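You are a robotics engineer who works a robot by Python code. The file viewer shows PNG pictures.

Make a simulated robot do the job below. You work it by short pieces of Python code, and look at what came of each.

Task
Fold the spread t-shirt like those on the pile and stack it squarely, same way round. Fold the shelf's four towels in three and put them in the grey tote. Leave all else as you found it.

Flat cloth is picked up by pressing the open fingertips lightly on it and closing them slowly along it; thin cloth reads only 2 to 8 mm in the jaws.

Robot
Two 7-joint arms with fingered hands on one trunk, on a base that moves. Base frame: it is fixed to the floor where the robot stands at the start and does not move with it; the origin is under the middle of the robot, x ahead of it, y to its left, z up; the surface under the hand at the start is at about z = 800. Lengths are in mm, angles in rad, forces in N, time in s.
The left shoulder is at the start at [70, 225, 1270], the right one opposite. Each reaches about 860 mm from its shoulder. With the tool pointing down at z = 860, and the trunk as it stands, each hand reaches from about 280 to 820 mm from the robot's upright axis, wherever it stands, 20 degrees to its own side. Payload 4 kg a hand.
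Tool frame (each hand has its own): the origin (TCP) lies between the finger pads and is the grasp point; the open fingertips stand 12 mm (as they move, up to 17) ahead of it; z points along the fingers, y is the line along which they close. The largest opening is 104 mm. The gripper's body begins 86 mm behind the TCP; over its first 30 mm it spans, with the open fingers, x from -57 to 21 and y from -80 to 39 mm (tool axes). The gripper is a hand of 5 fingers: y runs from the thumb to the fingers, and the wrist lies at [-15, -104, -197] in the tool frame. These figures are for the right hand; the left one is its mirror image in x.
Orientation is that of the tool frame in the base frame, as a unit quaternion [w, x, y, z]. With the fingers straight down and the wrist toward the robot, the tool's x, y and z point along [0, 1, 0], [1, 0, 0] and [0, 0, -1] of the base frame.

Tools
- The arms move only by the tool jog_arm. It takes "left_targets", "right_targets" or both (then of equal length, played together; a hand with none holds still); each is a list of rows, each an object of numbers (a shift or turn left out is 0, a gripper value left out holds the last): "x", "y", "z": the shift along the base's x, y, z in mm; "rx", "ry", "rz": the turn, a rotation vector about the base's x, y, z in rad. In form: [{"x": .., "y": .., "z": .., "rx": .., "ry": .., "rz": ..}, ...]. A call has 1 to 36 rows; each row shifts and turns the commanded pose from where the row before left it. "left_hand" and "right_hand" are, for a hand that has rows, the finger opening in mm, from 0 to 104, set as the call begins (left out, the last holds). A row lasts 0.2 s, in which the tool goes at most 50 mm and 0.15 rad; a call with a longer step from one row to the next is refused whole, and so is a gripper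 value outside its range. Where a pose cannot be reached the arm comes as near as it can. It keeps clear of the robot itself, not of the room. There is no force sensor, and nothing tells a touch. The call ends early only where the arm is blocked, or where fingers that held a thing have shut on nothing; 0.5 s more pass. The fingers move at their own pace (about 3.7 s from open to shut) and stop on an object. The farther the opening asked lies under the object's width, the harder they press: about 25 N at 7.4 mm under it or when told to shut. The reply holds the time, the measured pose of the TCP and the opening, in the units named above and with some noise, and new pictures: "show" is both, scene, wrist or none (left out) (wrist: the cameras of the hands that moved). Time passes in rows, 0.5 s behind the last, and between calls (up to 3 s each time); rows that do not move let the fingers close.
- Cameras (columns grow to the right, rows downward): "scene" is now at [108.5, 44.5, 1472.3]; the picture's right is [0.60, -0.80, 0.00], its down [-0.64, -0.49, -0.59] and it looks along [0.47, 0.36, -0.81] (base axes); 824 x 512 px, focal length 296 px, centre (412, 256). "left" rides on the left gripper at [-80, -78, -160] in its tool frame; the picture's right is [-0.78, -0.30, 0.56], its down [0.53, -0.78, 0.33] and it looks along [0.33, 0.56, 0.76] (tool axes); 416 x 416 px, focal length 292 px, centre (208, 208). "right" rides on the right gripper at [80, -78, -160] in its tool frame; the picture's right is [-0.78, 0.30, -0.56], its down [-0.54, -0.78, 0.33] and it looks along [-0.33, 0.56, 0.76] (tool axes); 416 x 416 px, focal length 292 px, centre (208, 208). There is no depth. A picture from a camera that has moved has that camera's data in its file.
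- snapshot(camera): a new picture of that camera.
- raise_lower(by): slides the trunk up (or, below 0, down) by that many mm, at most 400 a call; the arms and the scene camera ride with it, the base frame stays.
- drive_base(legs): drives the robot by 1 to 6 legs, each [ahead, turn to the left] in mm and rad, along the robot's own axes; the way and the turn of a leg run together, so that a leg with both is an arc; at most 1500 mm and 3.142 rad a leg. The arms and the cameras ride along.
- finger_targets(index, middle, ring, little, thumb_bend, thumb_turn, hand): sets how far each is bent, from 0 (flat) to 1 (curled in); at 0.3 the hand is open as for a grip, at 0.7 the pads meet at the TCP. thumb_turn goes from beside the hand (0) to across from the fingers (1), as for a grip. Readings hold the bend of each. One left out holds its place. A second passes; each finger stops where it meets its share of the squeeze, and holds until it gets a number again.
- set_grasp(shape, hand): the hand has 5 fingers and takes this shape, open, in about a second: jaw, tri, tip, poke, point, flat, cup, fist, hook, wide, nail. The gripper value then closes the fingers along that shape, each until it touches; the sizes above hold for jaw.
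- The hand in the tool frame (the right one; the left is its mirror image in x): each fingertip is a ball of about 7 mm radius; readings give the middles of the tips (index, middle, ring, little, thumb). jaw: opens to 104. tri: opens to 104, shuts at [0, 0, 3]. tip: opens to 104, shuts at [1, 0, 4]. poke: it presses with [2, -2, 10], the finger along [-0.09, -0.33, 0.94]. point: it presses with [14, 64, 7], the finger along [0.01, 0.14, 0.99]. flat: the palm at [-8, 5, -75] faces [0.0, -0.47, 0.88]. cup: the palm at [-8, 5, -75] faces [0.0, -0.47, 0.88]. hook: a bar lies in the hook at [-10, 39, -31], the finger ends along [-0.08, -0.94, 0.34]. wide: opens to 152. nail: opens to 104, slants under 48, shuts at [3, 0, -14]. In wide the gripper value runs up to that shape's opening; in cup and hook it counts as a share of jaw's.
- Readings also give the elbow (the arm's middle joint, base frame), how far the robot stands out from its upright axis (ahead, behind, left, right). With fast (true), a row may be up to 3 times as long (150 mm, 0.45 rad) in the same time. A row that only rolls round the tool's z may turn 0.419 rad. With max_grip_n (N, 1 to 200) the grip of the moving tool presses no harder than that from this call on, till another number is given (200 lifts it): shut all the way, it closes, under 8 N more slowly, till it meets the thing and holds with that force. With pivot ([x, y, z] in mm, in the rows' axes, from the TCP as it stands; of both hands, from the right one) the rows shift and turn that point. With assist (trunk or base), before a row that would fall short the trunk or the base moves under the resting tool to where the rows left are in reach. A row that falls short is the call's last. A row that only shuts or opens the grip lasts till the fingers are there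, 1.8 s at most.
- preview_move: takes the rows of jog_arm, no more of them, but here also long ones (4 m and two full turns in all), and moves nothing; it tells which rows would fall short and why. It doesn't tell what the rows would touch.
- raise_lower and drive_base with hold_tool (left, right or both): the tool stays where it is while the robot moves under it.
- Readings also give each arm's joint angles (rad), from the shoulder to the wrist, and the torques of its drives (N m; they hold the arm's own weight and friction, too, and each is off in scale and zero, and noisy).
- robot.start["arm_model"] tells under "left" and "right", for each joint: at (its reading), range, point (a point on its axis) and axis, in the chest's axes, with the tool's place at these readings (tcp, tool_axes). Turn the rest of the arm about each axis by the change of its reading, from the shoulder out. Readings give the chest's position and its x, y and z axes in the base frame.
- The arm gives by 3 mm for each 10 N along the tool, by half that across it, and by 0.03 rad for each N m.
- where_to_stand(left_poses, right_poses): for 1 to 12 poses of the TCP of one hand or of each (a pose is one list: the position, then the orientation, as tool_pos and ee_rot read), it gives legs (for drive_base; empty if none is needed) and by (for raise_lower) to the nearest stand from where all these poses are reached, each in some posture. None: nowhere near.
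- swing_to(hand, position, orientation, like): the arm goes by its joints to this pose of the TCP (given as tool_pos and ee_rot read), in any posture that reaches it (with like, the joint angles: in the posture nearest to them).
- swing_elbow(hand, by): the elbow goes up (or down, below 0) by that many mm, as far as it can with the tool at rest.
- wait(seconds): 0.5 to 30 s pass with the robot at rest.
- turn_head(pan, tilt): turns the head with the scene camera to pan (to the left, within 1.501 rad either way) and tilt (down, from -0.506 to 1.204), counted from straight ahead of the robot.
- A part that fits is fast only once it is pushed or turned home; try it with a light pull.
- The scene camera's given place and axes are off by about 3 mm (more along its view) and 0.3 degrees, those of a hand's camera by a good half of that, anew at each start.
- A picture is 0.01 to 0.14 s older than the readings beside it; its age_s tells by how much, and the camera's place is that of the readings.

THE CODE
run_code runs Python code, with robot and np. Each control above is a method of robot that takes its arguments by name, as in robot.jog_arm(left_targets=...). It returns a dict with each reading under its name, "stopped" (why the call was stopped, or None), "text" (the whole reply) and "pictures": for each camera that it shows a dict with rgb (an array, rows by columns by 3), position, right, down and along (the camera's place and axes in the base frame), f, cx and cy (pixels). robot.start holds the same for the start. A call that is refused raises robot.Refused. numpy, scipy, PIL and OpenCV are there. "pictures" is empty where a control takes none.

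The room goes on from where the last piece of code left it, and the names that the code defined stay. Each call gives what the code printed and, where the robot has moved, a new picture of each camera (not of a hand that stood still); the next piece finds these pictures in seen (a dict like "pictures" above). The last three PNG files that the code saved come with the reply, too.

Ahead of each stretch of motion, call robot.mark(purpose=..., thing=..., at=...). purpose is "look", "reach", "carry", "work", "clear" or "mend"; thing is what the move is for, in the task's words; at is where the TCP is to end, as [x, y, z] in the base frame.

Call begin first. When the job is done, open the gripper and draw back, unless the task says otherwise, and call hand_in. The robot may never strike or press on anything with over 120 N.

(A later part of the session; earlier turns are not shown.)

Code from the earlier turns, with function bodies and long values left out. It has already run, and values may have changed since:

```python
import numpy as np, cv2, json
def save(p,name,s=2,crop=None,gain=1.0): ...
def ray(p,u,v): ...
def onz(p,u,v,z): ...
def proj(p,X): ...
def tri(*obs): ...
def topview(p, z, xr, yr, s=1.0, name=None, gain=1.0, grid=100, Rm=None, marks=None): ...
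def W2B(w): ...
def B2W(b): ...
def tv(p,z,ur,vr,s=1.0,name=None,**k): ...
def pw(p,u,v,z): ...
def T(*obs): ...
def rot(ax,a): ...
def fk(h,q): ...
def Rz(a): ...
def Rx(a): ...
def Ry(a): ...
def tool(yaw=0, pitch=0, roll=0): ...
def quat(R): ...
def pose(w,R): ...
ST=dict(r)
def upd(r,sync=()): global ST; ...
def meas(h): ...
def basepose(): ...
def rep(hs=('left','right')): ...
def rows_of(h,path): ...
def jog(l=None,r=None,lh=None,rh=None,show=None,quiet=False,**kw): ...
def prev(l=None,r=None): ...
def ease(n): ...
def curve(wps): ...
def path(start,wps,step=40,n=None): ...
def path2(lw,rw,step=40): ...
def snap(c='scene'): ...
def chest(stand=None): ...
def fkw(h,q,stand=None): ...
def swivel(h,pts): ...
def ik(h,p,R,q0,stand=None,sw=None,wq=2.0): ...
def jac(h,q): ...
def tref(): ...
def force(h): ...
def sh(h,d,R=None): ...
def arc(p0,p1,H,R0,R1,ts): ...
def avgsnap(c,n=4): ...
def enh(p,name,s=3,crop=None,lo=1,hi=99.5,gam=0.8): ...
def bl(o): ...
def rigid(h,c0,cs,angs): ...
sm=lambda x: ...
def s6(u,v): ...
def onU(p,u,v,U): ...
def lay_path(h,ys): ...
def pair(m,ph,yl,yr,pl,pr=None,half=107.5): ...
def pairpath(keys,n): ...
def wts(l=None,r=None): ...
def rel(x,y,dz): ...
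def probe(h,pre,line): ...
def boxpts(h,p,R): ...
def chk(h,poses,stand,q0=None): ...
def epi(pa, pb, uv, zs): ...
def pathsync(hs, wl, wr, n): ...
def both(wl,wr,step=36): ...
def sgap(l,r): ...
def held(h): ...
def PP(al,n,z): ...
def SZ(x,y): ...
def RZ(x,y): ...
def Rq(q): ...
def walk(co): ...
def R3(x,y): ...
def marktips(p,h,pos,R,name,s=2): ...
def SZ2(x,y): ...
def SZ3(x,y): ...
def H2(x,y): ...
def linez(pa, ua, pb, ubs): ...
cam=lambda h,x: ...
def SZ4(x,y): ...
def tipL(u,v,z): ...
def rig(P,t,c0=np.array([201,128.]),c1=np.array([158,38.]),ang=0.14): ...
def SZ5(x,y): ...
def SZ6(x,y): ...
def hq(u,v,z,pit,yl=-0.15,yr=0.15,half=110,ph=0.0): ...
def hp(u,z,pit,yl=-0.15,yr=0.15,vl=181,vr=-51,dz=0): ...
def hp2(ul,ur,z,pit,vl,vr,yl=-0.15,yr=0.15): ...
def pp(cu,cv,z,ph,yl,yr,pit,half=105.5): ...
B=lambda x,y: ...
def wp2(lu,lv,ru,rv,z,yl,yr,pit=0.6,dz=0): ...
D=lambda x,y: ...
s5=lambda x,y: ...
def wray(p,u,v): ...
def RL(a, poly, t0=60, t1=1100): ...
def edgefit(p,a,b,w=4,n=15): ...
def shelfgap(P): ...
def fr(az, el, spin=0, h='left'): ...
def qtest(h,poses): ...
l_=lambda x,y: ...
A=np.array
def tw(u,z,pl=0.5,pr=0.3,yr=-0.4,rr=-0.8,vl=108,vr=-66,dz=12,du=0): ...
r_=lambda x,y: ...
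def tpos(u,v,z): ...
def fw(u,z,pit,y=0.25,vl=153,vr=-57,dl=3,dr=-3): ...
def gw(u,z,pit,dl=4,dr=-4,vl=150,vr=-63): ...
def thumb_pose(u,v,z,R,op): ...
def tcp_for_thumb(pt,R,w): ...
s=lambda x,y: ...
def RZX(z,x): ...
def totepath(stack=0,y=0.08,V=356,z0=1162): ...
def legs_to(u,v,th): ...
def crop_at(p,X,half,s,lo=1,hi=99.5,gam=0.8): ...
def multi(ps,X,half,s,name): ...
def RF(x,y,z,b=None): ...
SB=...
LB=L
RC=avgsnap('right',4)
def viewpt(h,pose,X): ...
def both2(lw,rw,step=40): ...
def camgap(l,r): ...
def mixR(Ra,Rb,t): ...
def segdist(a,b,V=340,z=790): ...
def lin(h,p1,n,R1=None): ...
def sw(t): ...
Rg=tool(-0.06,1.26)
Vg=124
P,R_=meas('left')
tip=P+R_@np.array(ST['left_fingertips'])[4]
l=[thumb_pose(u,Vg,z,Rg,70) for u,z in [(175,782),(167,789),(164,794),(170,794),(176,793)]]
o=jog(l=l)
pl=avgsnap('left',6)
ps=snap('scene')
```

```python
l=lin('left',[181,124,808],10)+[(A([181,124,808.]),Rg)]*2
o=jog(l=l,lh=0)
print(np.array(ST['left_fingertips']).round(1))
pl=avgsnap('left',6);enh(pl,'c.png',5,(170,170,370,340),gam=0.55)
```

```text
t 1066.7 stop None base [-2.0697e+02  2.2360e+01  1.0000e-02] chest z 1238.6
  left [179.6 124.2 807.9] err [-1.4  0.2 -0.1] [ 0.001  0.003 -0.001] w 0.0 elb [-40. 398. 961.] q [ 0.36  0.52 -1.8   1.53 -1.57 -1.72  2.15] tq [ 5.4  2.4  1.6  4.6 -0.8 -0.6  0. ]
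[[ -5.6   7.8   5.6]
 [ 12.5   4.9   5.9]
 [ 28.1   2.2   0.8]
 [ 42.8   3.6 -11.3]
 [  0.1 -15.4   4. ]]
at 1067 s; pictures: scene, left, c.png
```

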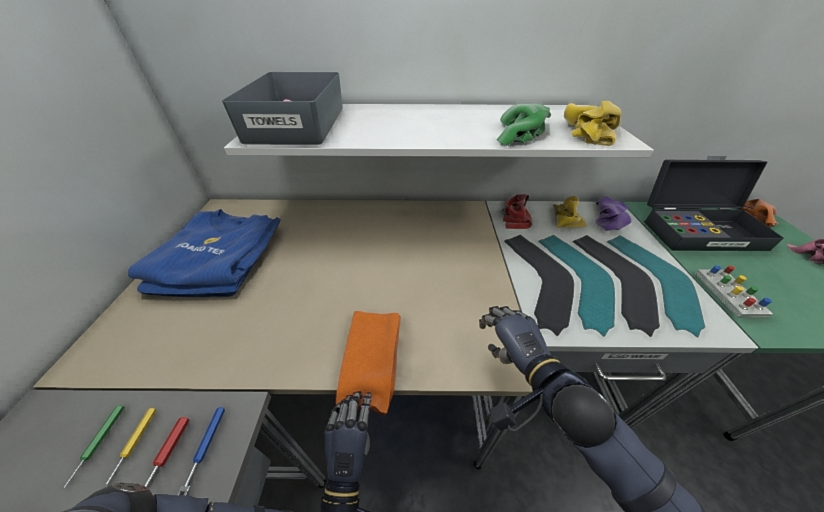

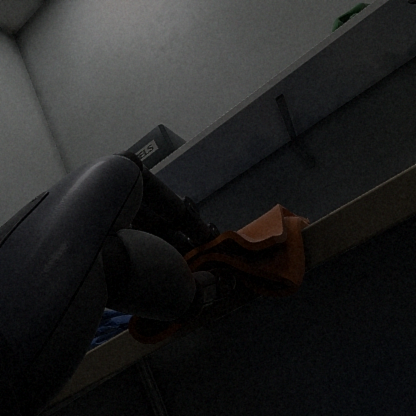

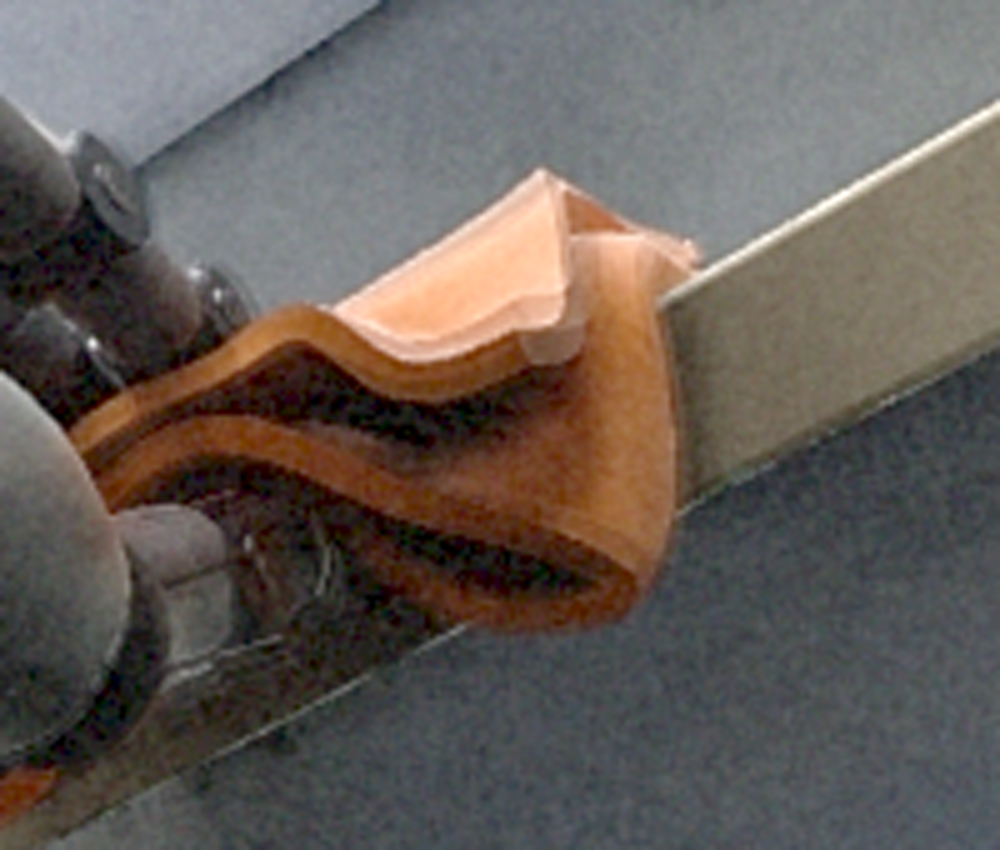

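```python
G=A([680,-260,1190.])
for nm in ['LB','RC','SA','SB','RB']:
    p=globals()[nm];print(nm,B2W(p['position']).round(),np.round(proj(p,W2B(G))),p['rgb'].shape)
def cr(p,X,half,s):
    u,v=proj(p,W2B(X));u,v=int(u),int(v);H,W=p['rgb'].shape[:2]
    x0,y0=max(0,u-half),max(0,v-half);return (x0,y0,min(W,u+half),min(H,v+half))
enh(LB,'a.png',4,cr(LB,G,110,4));enh(RC,'b.png',4,cr(RC,G,120,4));enh(SB,'c.png',8,cr(SB,G,60,8))
print(cr(LB,G,110,4),cr(RC,G,120,4),cr(SB,G,60,8))
```

```text
LB [ 526.   93. 1314.] [353. 138.] (416, 416, 3)
RC [ 253. -238. 1416.] [182. 232.] (416, 416, 3)
SA [ 209.  142. 1657.] [799. 398.] (512, 824, 3)
SB [  77.   26. 1655.] [526. 230.] (512, 824, 3)
RB [ 585.   18. 1473.] [229. 284.] (416, 416, 3)
(243, 28, 416, 248) (62, 111, 302, 351) (466, 169, 586, 289)
at 1067 s; pictures: a.png, b.png, c.png
```

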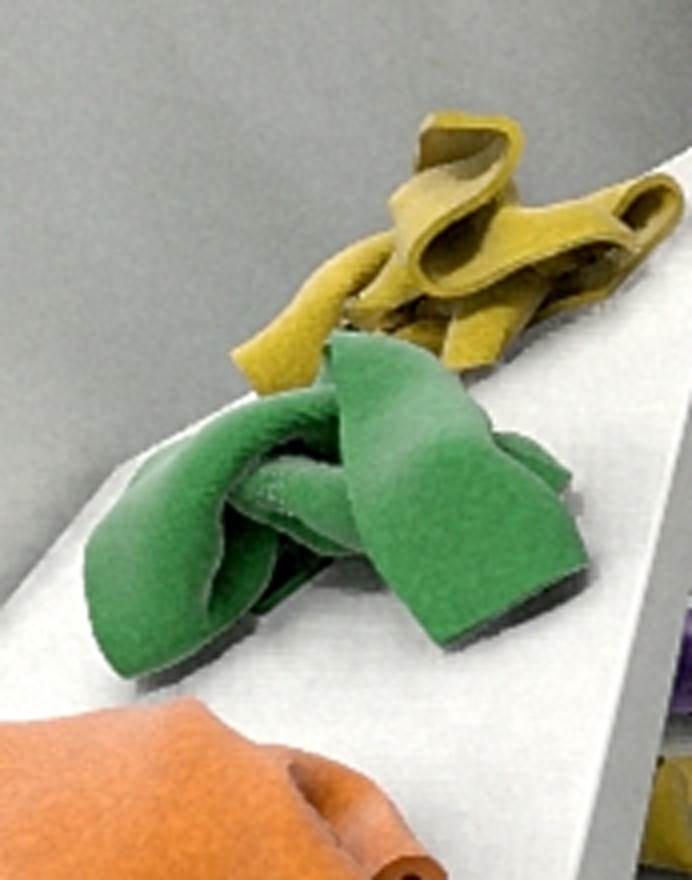

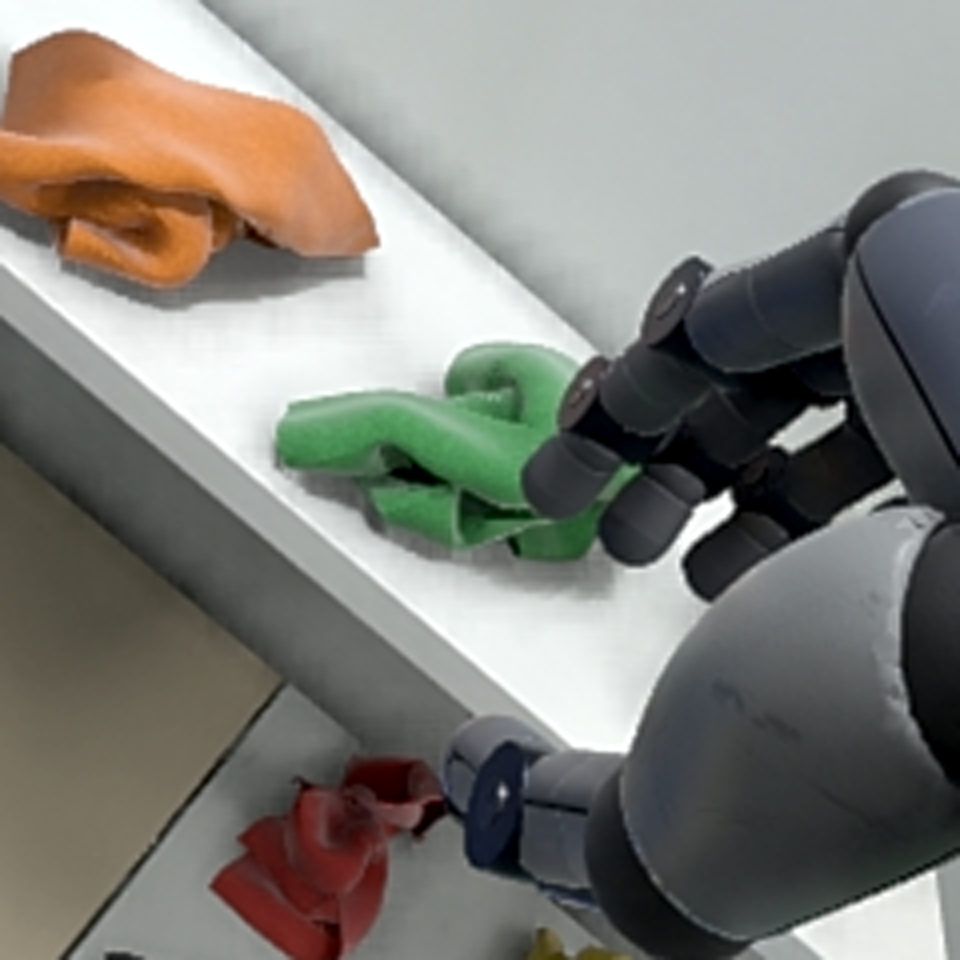

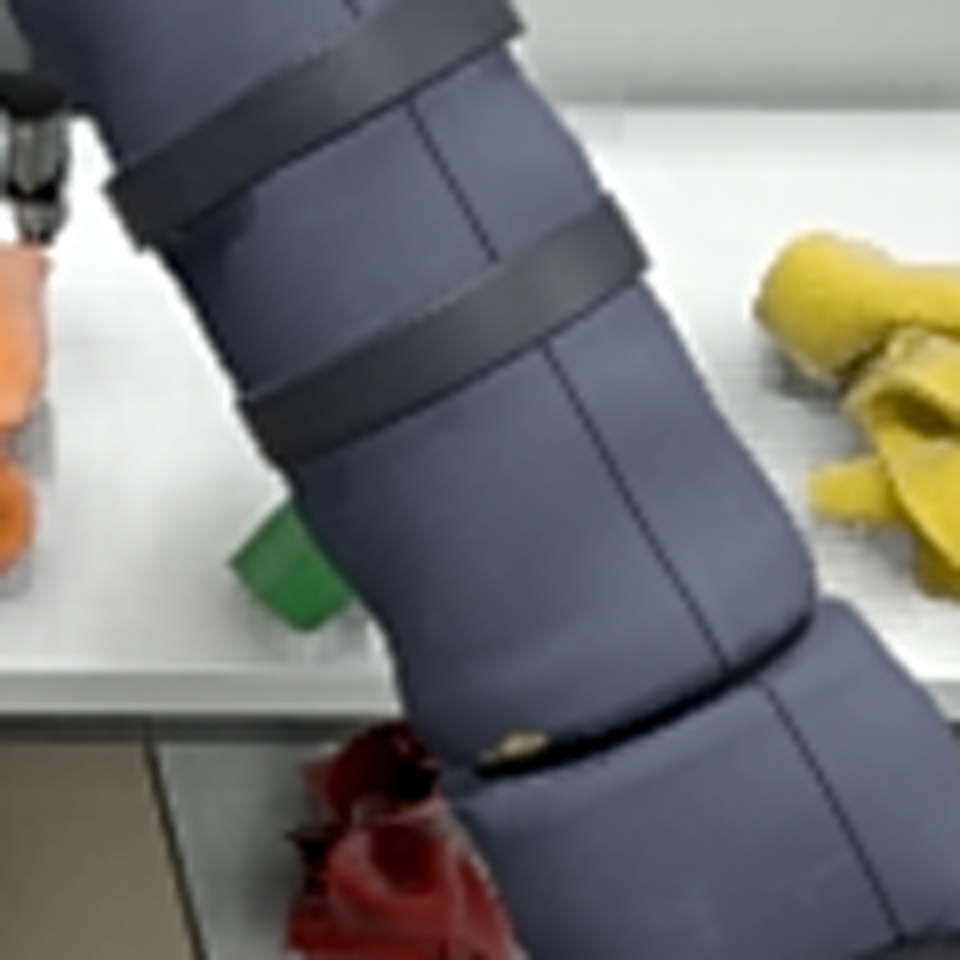

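```python
Cg=T((LB,353.8,189.8),(SB,495,239.4));print(Cg)
Rt=(A([560,-170,1300.]),tool(-0.15,0.5));print(viewpt('right',Rt,Cg[0]),viewpt('right',Rt,[720,-270,1200]))
lw=[(A([190,124,850.]),tool(-0.06,1.24)),(A([235,126,930.]),tool(-0.05,1.15)),(A([315,135,1020.]),tool(-0.02,1.0)),(A([375,160,1110.]),tool(0.05,0.88))]
rw=[(A([280,-160,1010.]),tool(0.1,0.55)),(Rt[0]-A([264,3,201]),Rt[1])]
l,r=both2(lw,rw,32);print(len(l),camgap(l,r));o=prev(l,r)
if 'every row' in o['text']:
    robot.mark(purpose='carry',thing='folded orange towel to the grey tote',at=list(W2B([738,355,1230])))
    o=jog(l=l,r=r)
    ps=snap('scene');save(ps,'a.png',4,(250,130,500,380));enh(avgsnap('left',3),'b.png',2)
    print(np.array(ST['left_fingertips']).round(1))
```

```text
(array([ 674.5, -185. , 1162.1]), [0.6, 0.6])
(np.float64(129.0), np.float64(263.0), np.float64(345.0)) (np.float64(201.0), np.float64(245.0), np.float64(404.0))
13 158
every row is in reach
left fingertips at the last pose, as now bent (base frame): [[292.0, 292.0, 1111.0], [283.0, 308.0, 1109.0], [271.0, 319.0, 1110.0], [257.0, 328.0, 1118.0], [278.0, 292.0, 1097.0]]
right fingertips at the last pose, as now bent (base frame): [[359.0, -33.0, 1104.0], [363.0, -49.0, 1104.0], [366.0, -65.0, 1108.0], [365.0, -81.0, 1120.0], [322.0, -48.0, 1083.0]]
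t 1070.3 stop None base [-2.0706e+02  2.2400e+01  1.0000e-02] chest z 1239.6
  left [ 374.6  159.9 1109.6] err [-0.4 -0.1 -0.4] [-0.007 -0.     0.   ] w 0.0 elb [  79.  463. 1113.] q [ 1.02  0.76 -1.28  2.23 -0.3  -1.44  1.41] tq [12.   1.6  6.4  2.6 -1.4  0.2  0.1]
  right [ 296.2 -172.9 1096.8] err [ 0.2  0.1 -2.2] [-0.001  0.001  0.002] w 30.2 elb [  14. -307.  964.] q [ 0.43  0.35 -0.35  2.47 -0.11 -1.76  0.54] tq [ 8.   1.8  3.2  2.6 -0.5  1.2 -0.1]
[[ -6.5   5.2   4.4]
 [ 14.2   4.1   4.9]
 [ 28.2   0.7  -0.2]
 [ 42.8   1.1 -11.5]
 [  0.2 -12.9   4.4]]
at 1072 s; pictures: scene, right, left, a.png, b.png
```

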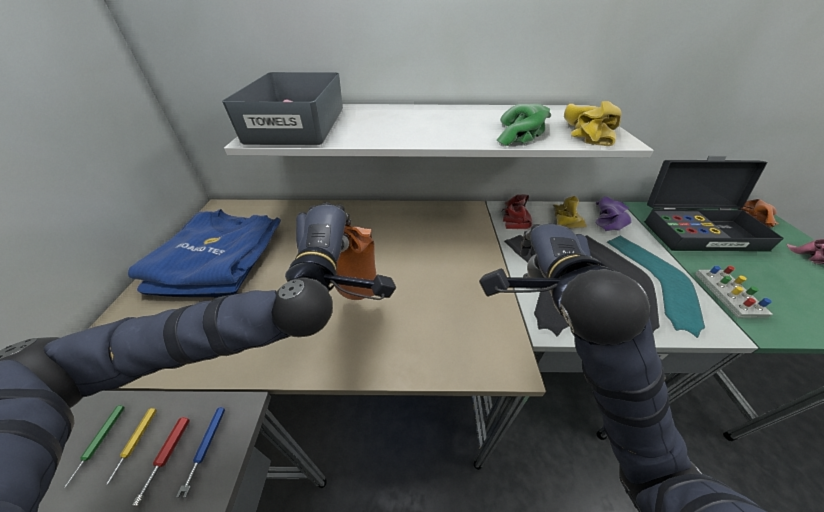

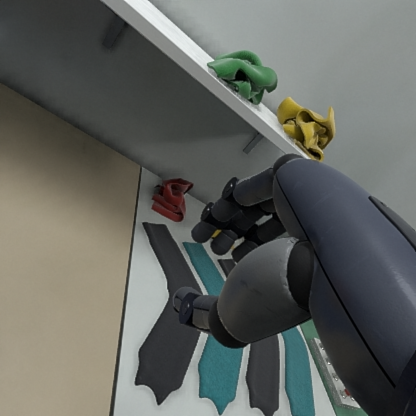

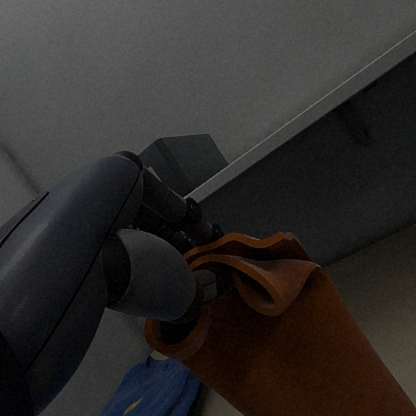

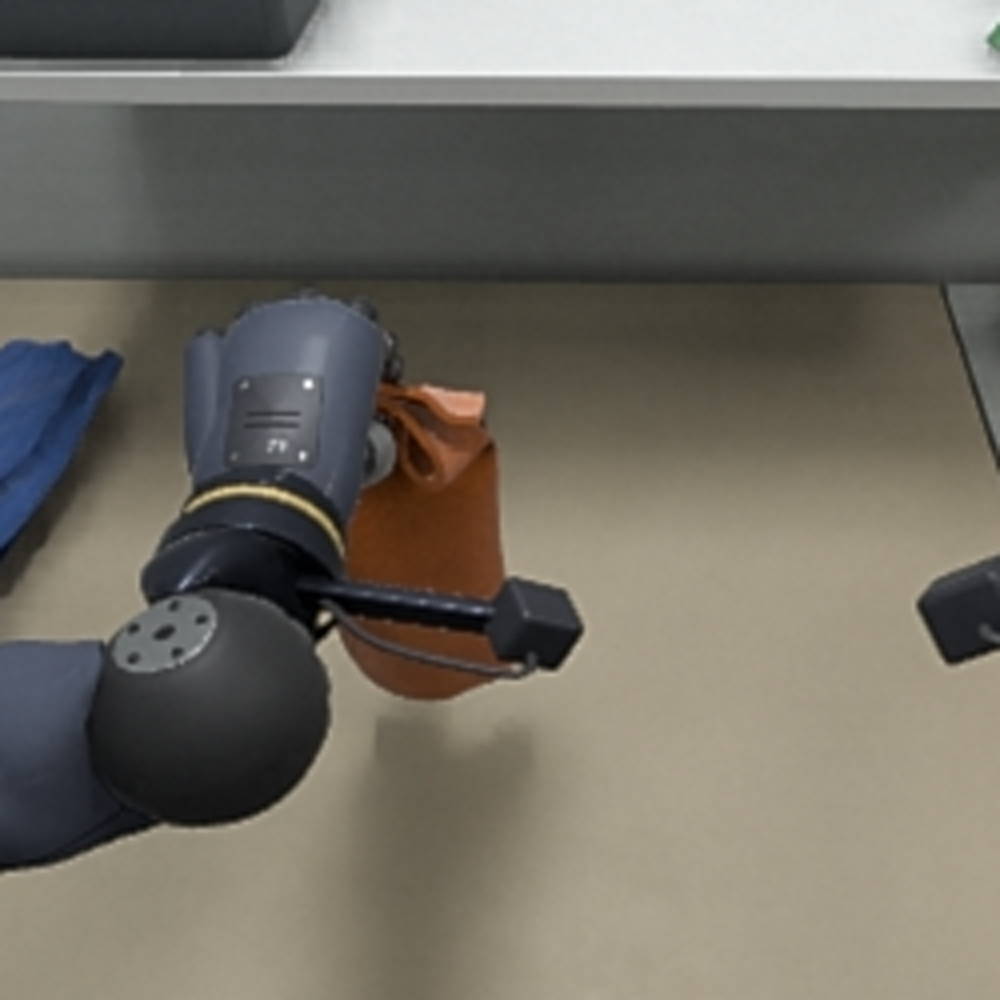

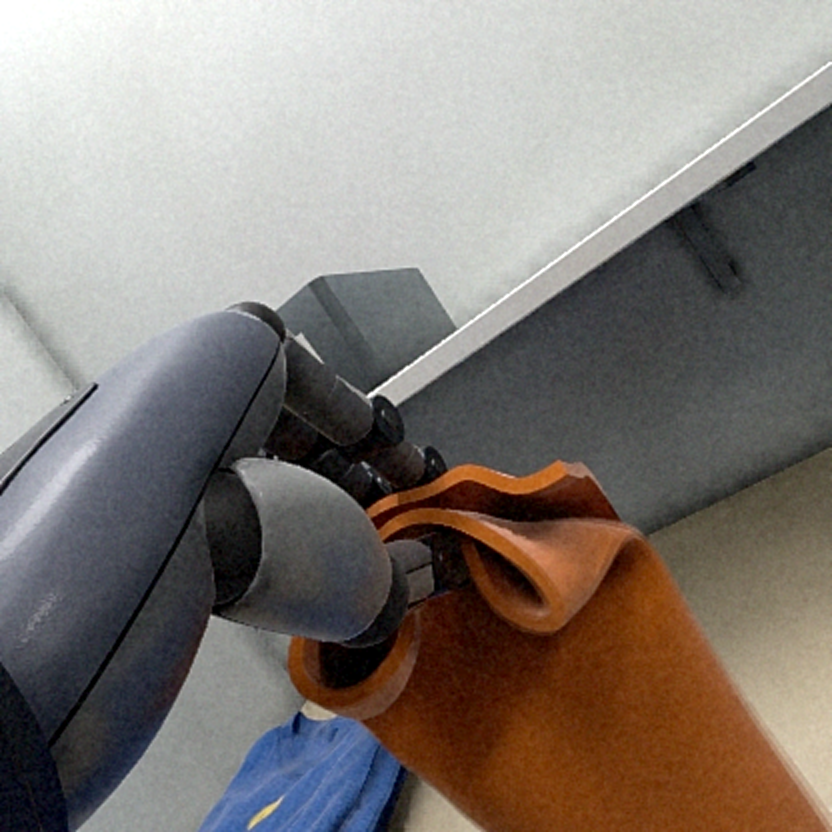

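```python
RD=avgsnap('right',4);SD=avgsnap('scene',4)
l=path('left',[(A([440,235,1220.]),tool(0.1,0.86)),(A([490,300,1305.]),tool(0.14,0.85))],34)
o=prev(l)
if 'every row' in o['text']:
    o=jog(l=l)
    o=robot.raise_lower(by=200);upd(o,('left','right'));rep()
    ps=snap('scene');save(ps,'a.png',2);enh(avgsnap('left',3),'b.png',2);RE=avgsnap('right',4);save(RE,'c.png',2)
```

```text
every row is in reach
left fingertips at the last pose, as now bent (base frame): [[344.0, 464.0, 1305.0], [333.0, 482.0, 1304.0], [320.0, 491.0, 1305.0], [305.0, 499.0, 1313.0], [330.0, 464.0, 1292.0]]
t 1075.7 stop None base [-2.0697e+02  2.2360e+01  1.0000e-02] chest z 1238.0
  left [ 489.5  299.9 1305.5] err [-0.5 -0.1  0.5] [-0.002  0.002 -0.002] w 0.0 elb [  84.  492. 1222.] q [ 1.46  0.87 -1.03  1.8   0.35 -1.14  1.03] tq [14.2  0.8  7.1  0.9 -1.1  0.6  0.1]
t 1078.8 stop None base [-2.0697e+02  2.2360e+01  1.0000e-02] chest z 1438.5
  left [ 489.8  299.9 1503.5] err [0. 0. 0.] [0. 0. 0.] w 0.0 elb [  83.  493. 1423.] q [ 1.46  0.88 -1.04  1.8   0.35 -1.14  1.04] tq [15.2  0.6  7.2  0.5 -0.9  0.6  0. ]
  right [ 296.9 -172.5 1295.7] err [0. 0. 0.] [0. 0. 0.] w 30.2 elb [  15. -309. 1164.] q [ 0.44  0.36 -0.36  2.47 -0.1  -1.76  0.55] tq [ 8.2  1.   3.4  2.7 -0.5  1.  -0.1]
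at 1079 s; pictures: scene, right, left, a.png, b.png, c.png
```

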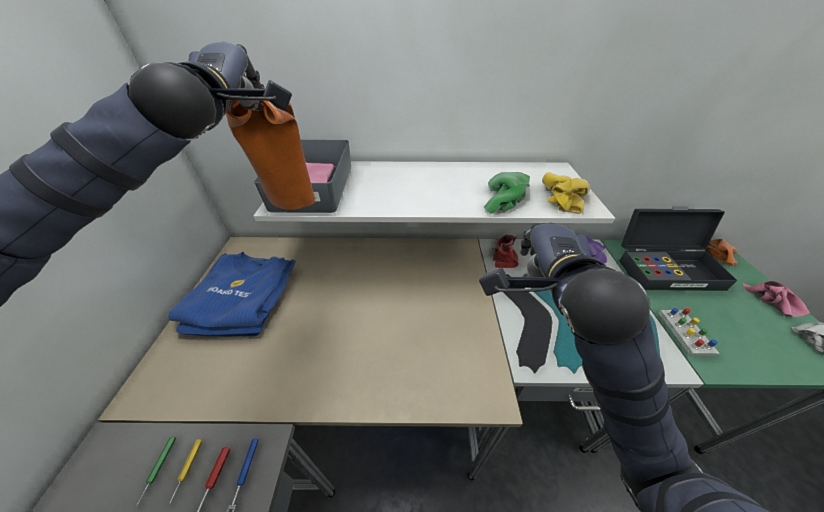

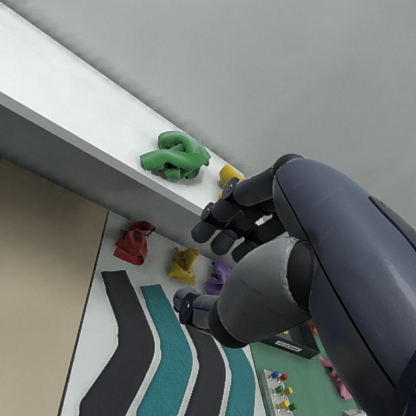

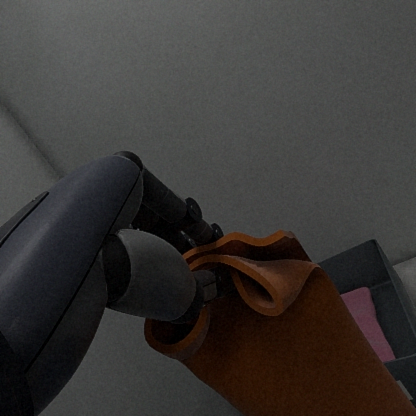

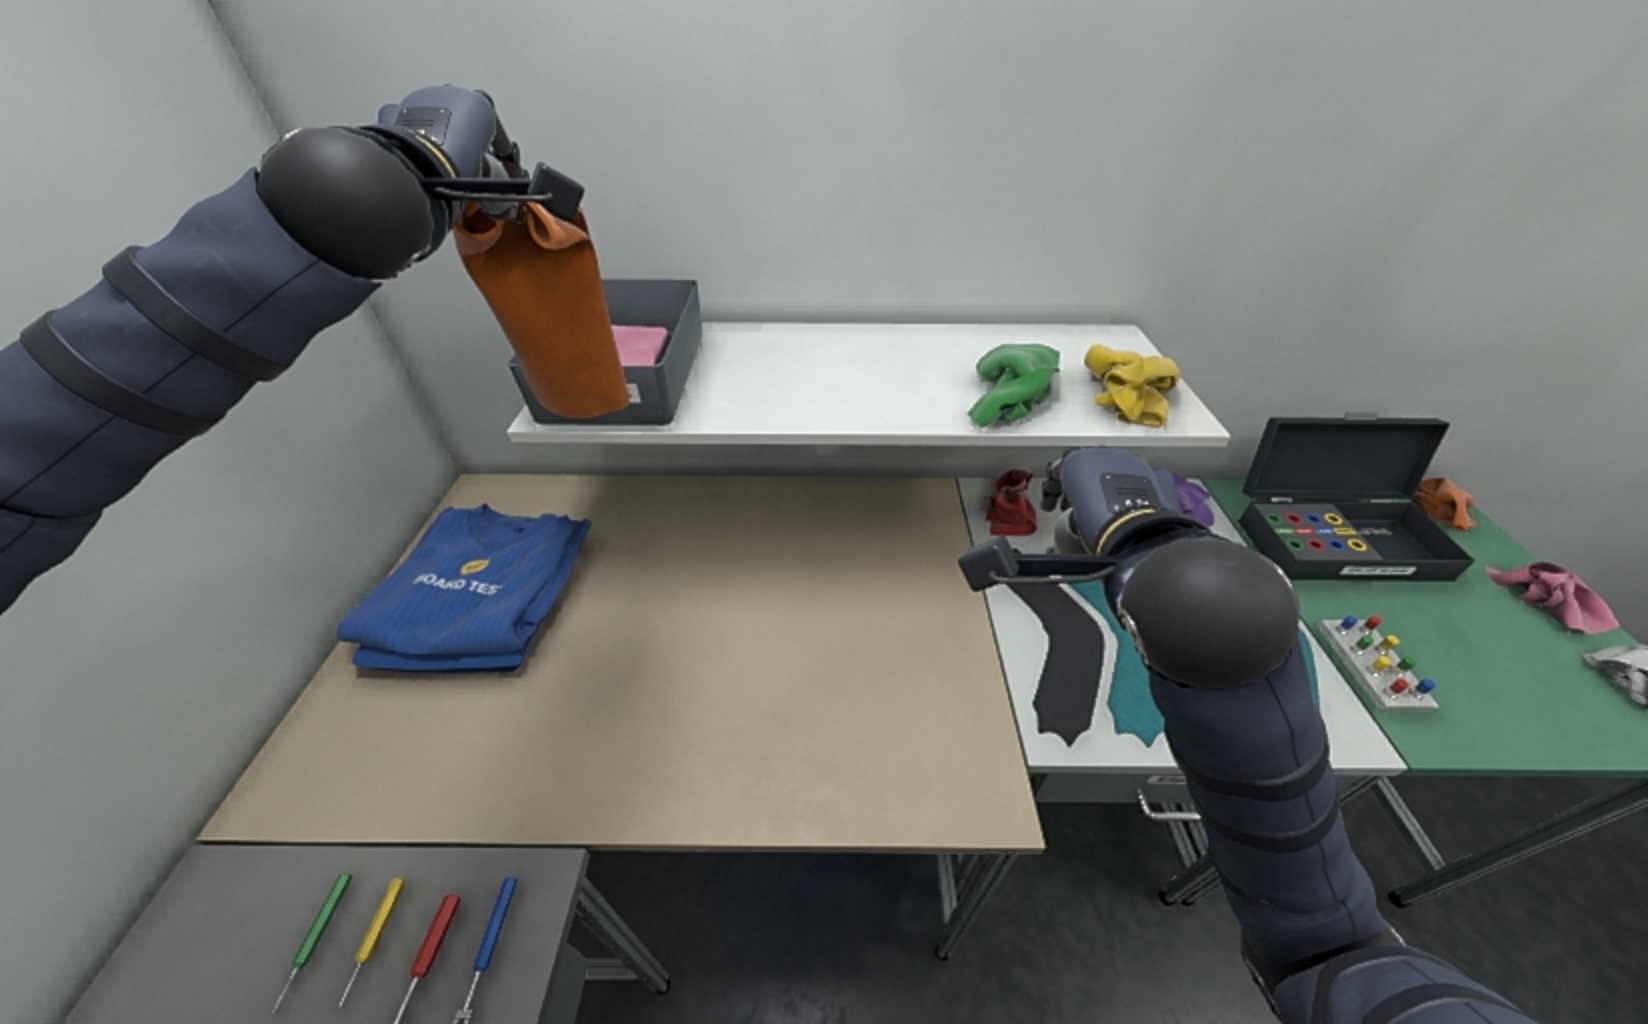

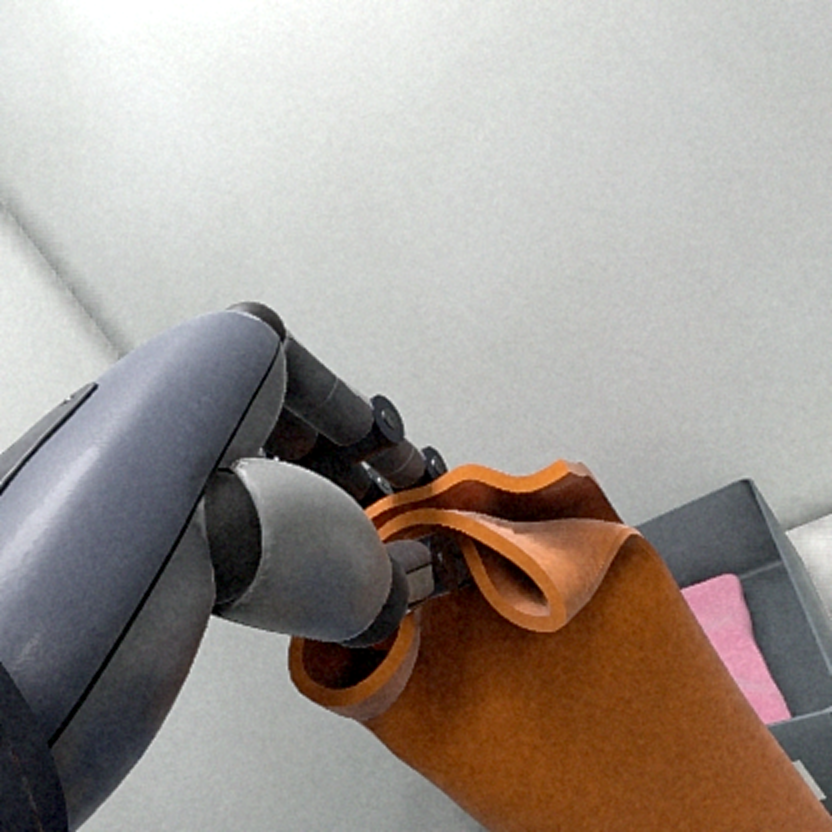

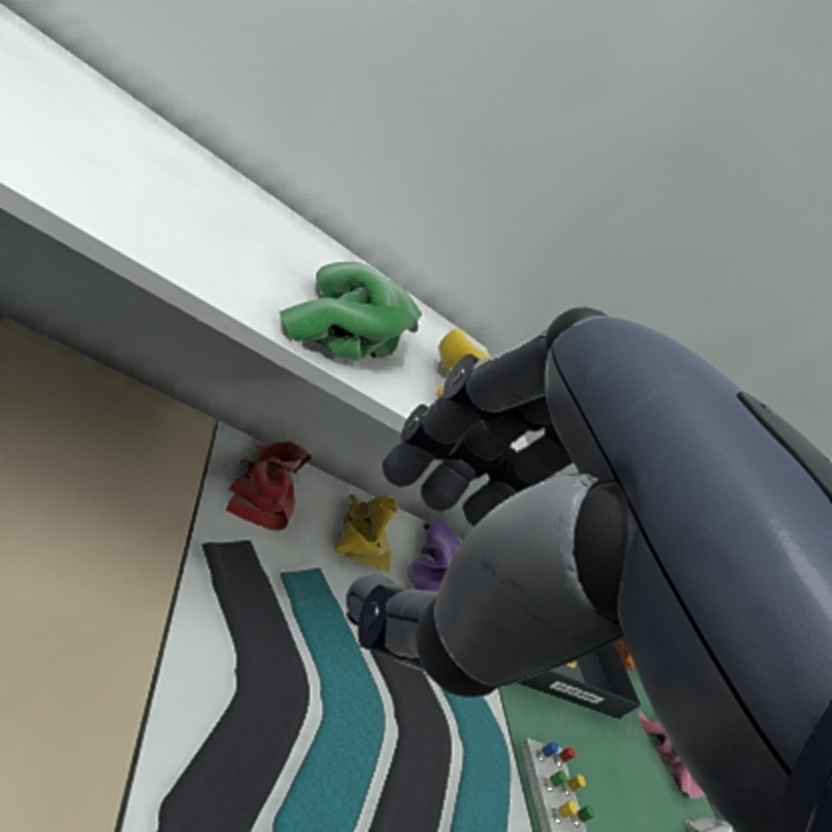

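```python
SE=avgsnap('scene',4)
print([onU(SE,292,208,U) for U in (470,490,510)])
o=robot.drive_base(legs=[[264.0,0.0]]);upd(o,('left','right'));rep()
ps=snap('scene');save(ps,'a.png',4,(130,100,400,330));enh(avgsnap('left',3),'b.png',2);RF_=avgsnap('right',4);save(RF_,'c.png',2)
```

```text
[array([ 470. ,  290.4, 1291.6]), array([ 490. ,  300.2, 1278.2]), array([ 510. ,  310. , 1264.8])]
t 1081.8 stop None base [5.327e+01 2.312e+01 1.000e-02] chest z 1438.5
  left [ 750.1  305.4 1503.7] err [0. 0. 0.] [0. 0. 0.] w 0.0 elb [ 342.  496. 1423.] q [ 1.46  0.88 -1.04  1.8   0.35 -1.14  1.04] tq [14.5  0.5  7.   0.5 -1.   0.7  0. ]
  right [ 558.6 -167.9 1295.6] err [0. 0. 0.] [0. 0. 0.] w 30.2 elb [ 276. -306. 1164.] q [ 0.44  0.36 -0.36  2.47 -0.1  -1.76  0.55] tq [ 8.1  1.9  3.4  2.5 -0.5  1.1 -0.1]
at 1085 s; pictures: scene, right, left, a.png, b.png, c.png
```

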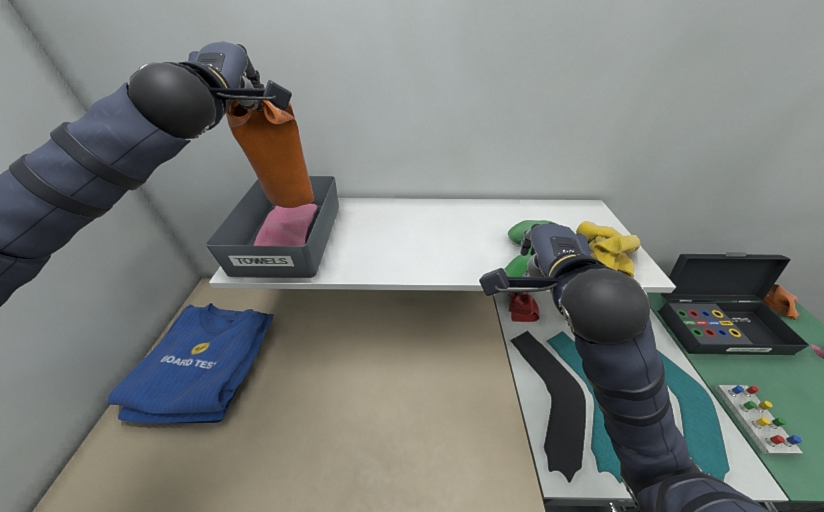

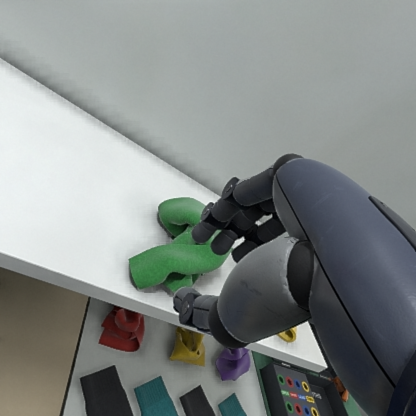

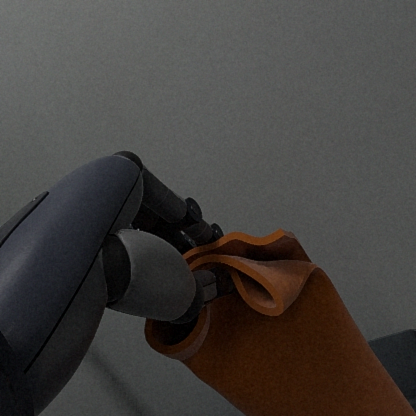

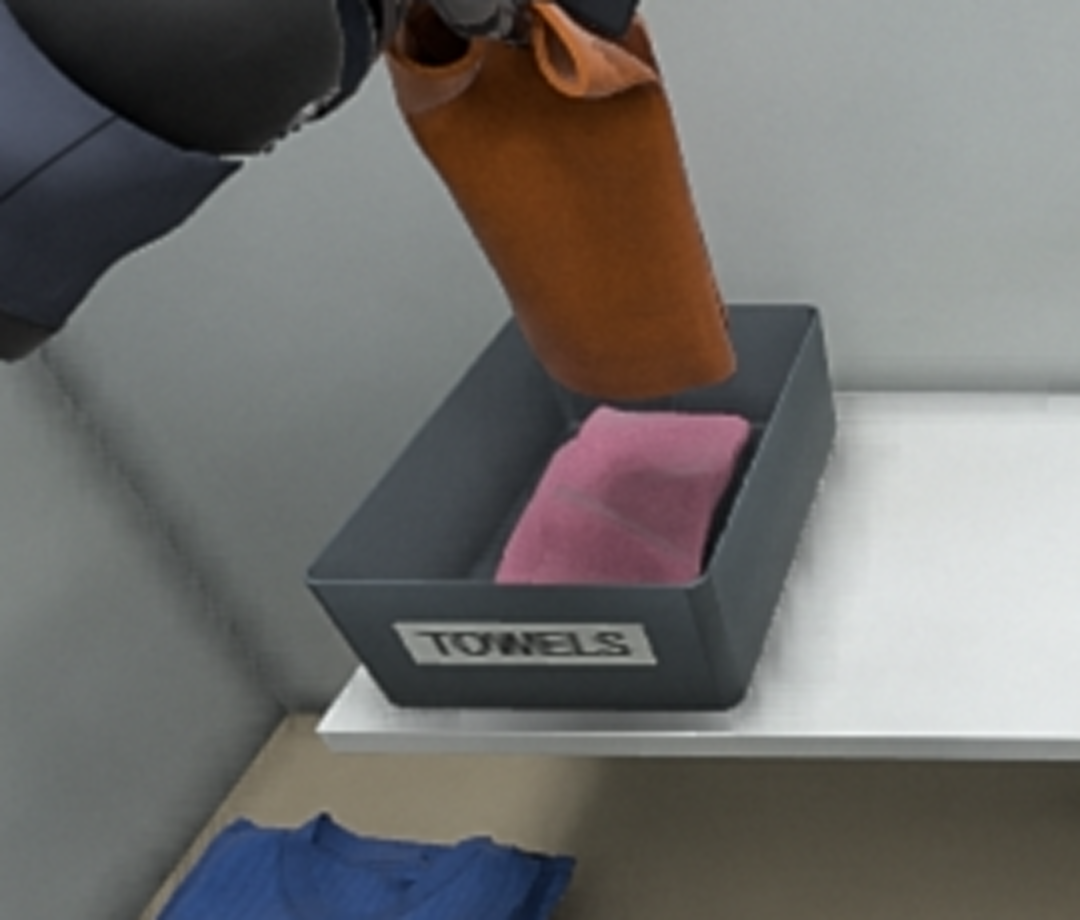

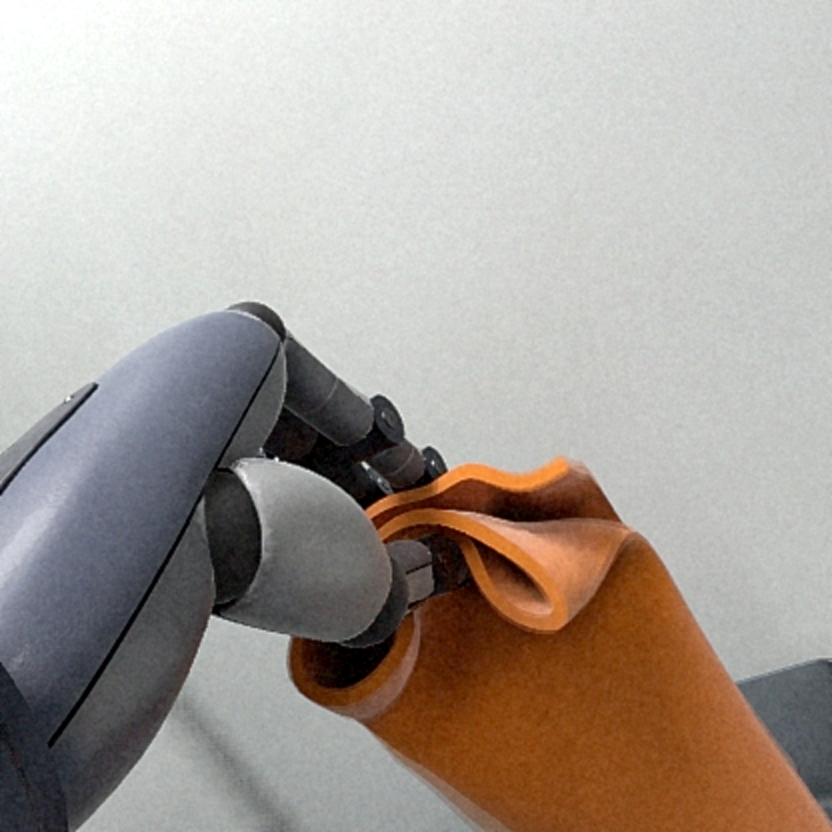

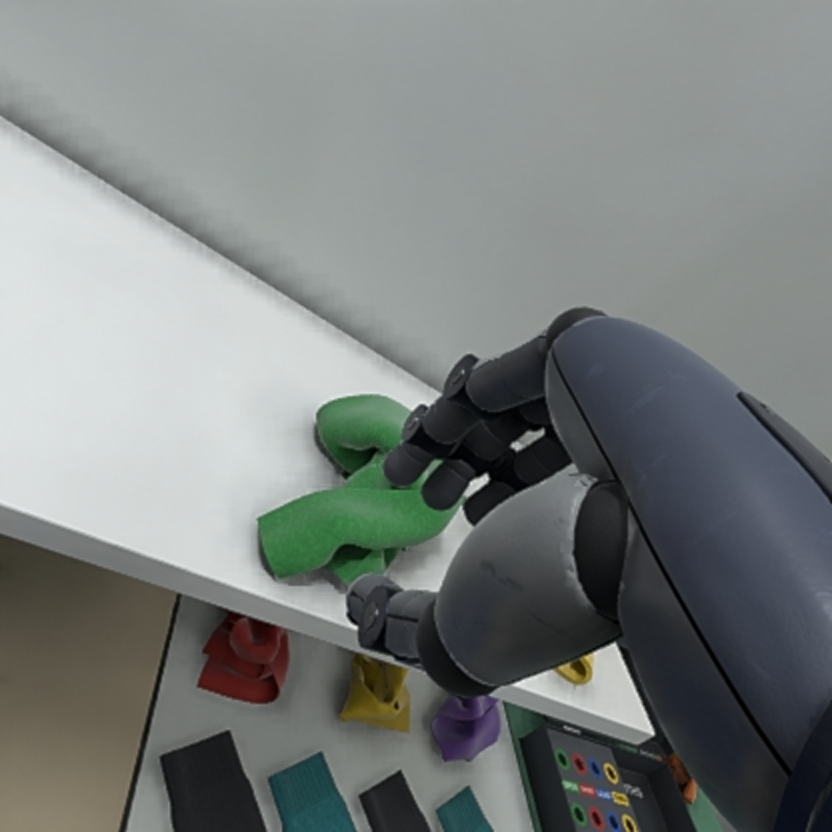

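```python
Vt=360
l=path('left',[(A([840,340,1500.]),tool(0.1,0.83)),(A([900,Vt,1470.]),tool(0.07,0.8)),(A([916,Vt,1422.]),tool(0.05,0.75))],26)
print(len(l));o=prev(l)
if 'every row' in o['text']:
    o=jog(l=l)
    ps=avgsnap('scene',3);save(ps,'a.png',6,(200,110,380,290));pl=avgsnap('left',3);enh(pl,'b.png',2)
```

```text
11
every row is in reach
left fingertips at the last pose, as now bent (base frame): [[712.0, 683.0, 1423.0], [702.0, 702.0, 1422.0], [690.0, 712.0, 1423.0], [677.0, 722.0, 1433.0], [696.0, 684.0, 1411.0]]
t 1088.3 stop None base [5.327e+01 2.312e+01 2.000e-02] chest z 1439.1
  left [ 913.6  360.2 1422.8] err [-2.4  0.2  0.8] [ 0.003 -0.005  0.002] w 0.0 elb [ 404.  419. 1421.] q [ 1.48  0.57 -1.11  0.89  0.63 -0.52  0.6 ] tq [19.3  1.   5.3  2.6 -0.3  1.1 -0.1]
at 1088 s; pictures: scene, left, a.png, b.png
```

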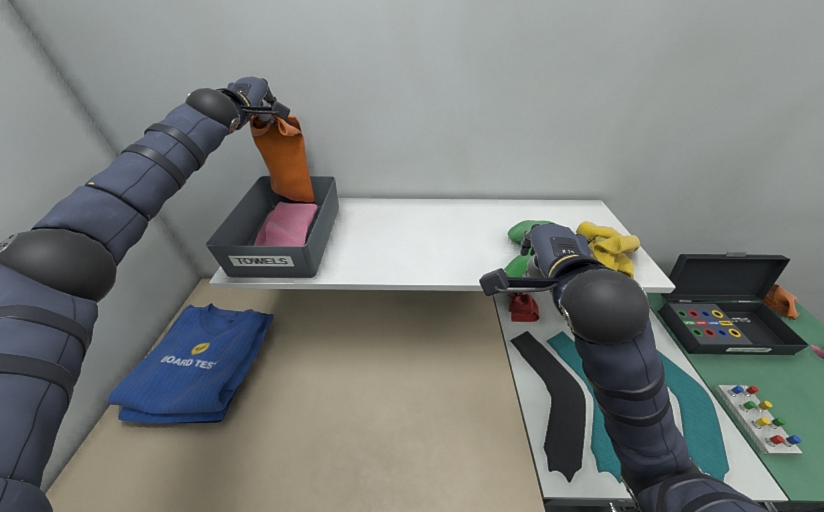

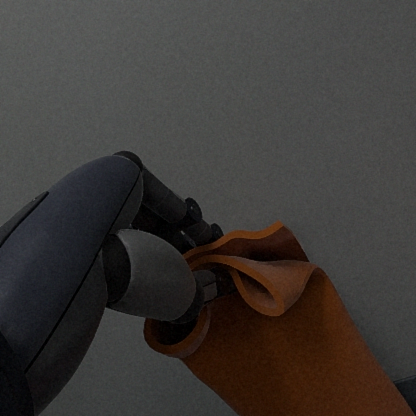

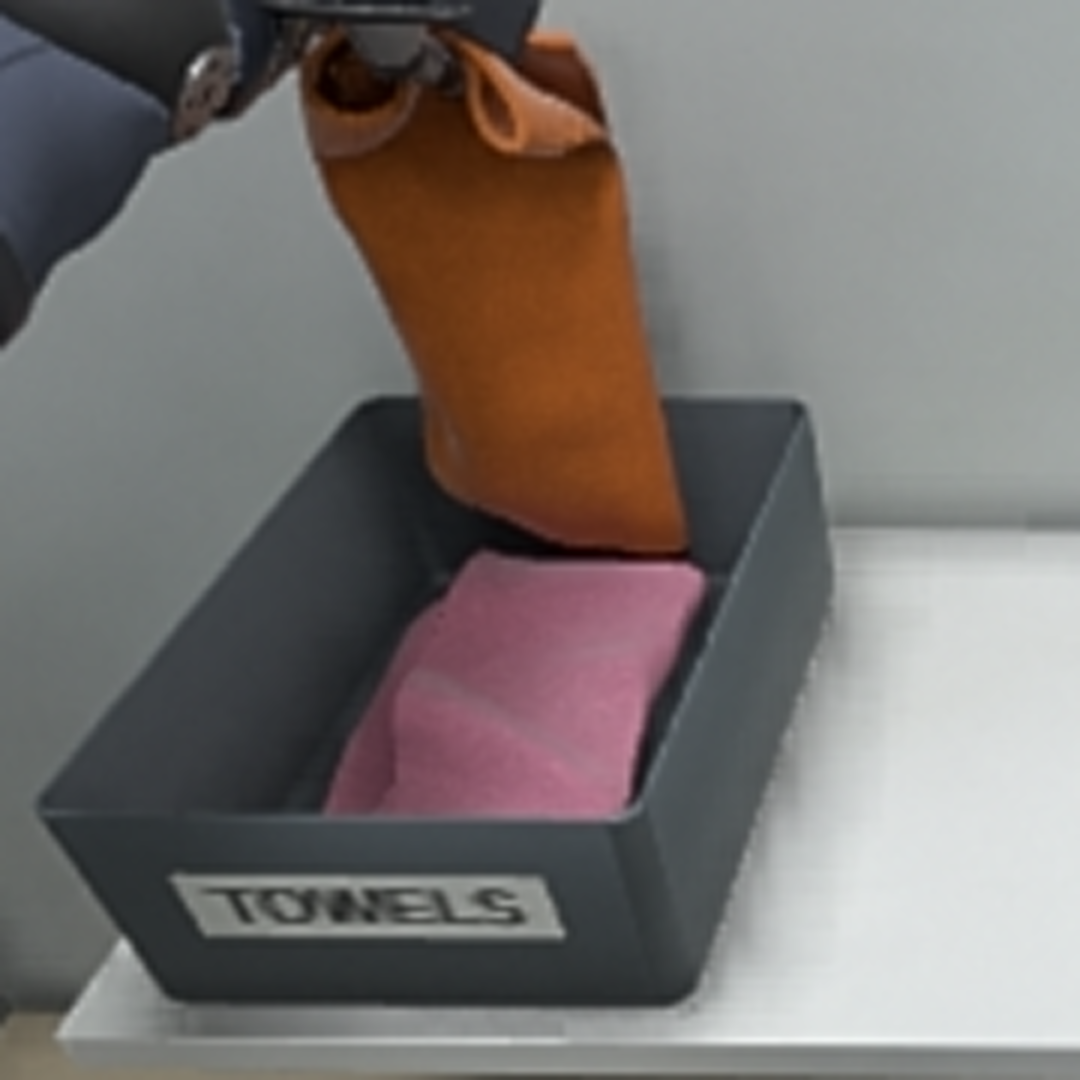

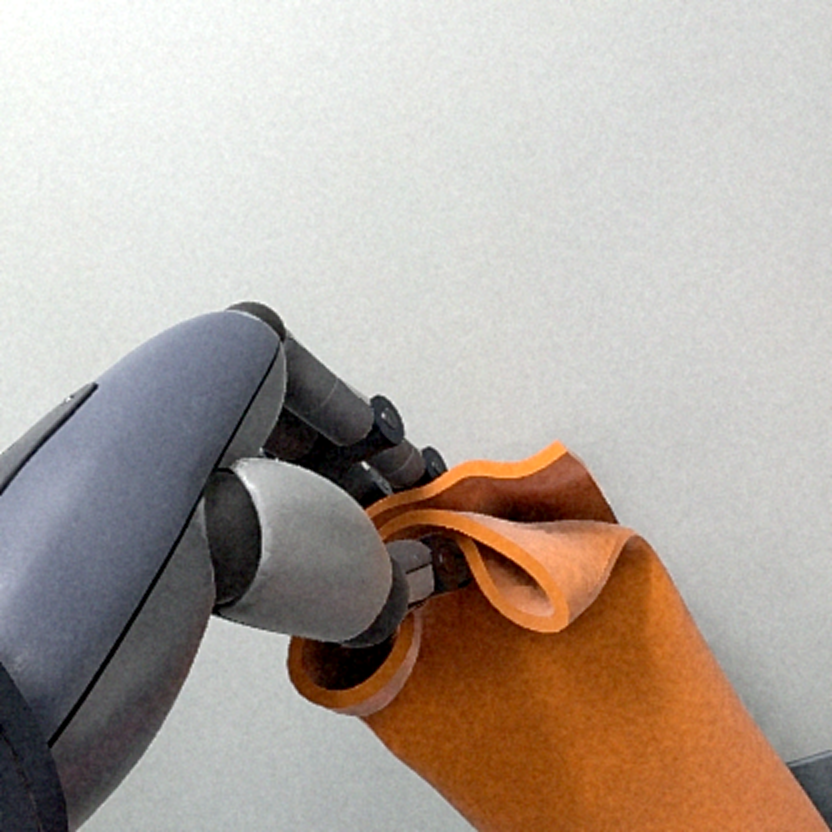

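```python
robot.mark(purpose='mend',thing='folded orange towel (flap caught on the tote rim)',at=list(W2B([840,Vt,1430])))
l=path('left',[(A([905,Vt,1470.]),tool(0.05,0.78)),(A([872,Vt,1494.]),tool(0.05,0.78)),(A([840,Vt,1480.]),tool(0.05,0.76)),(A([836,Vt,1436.]),tool(0.05,0.72))],22)
o=jog(l=l)
ps=avgsnap('scene',3);save(ps,'a.png',6,(200,110,380,290));pl=avgsnap('left',3);enh(pl,'b.png',2)
```

```text
t 1090.8 stop None base [5.327e+01 2.312e+01 2.000e-02] chest z 1439.9
  left [ 833.9  359.8 1436.4] err [-2.1 -0.2  0.4] [-0.001 -0.003 -0.001] w 0.0 elb [ 355.  483. 1416.] q [ 1.44  0.82 -1.1   1.36  0.58 -0.75  0.78] tq [16.3  1.   7.2  1.5 -0.7  1.   0.1]
at 1093 s; pictures: scene, left, a.png, b.png
```

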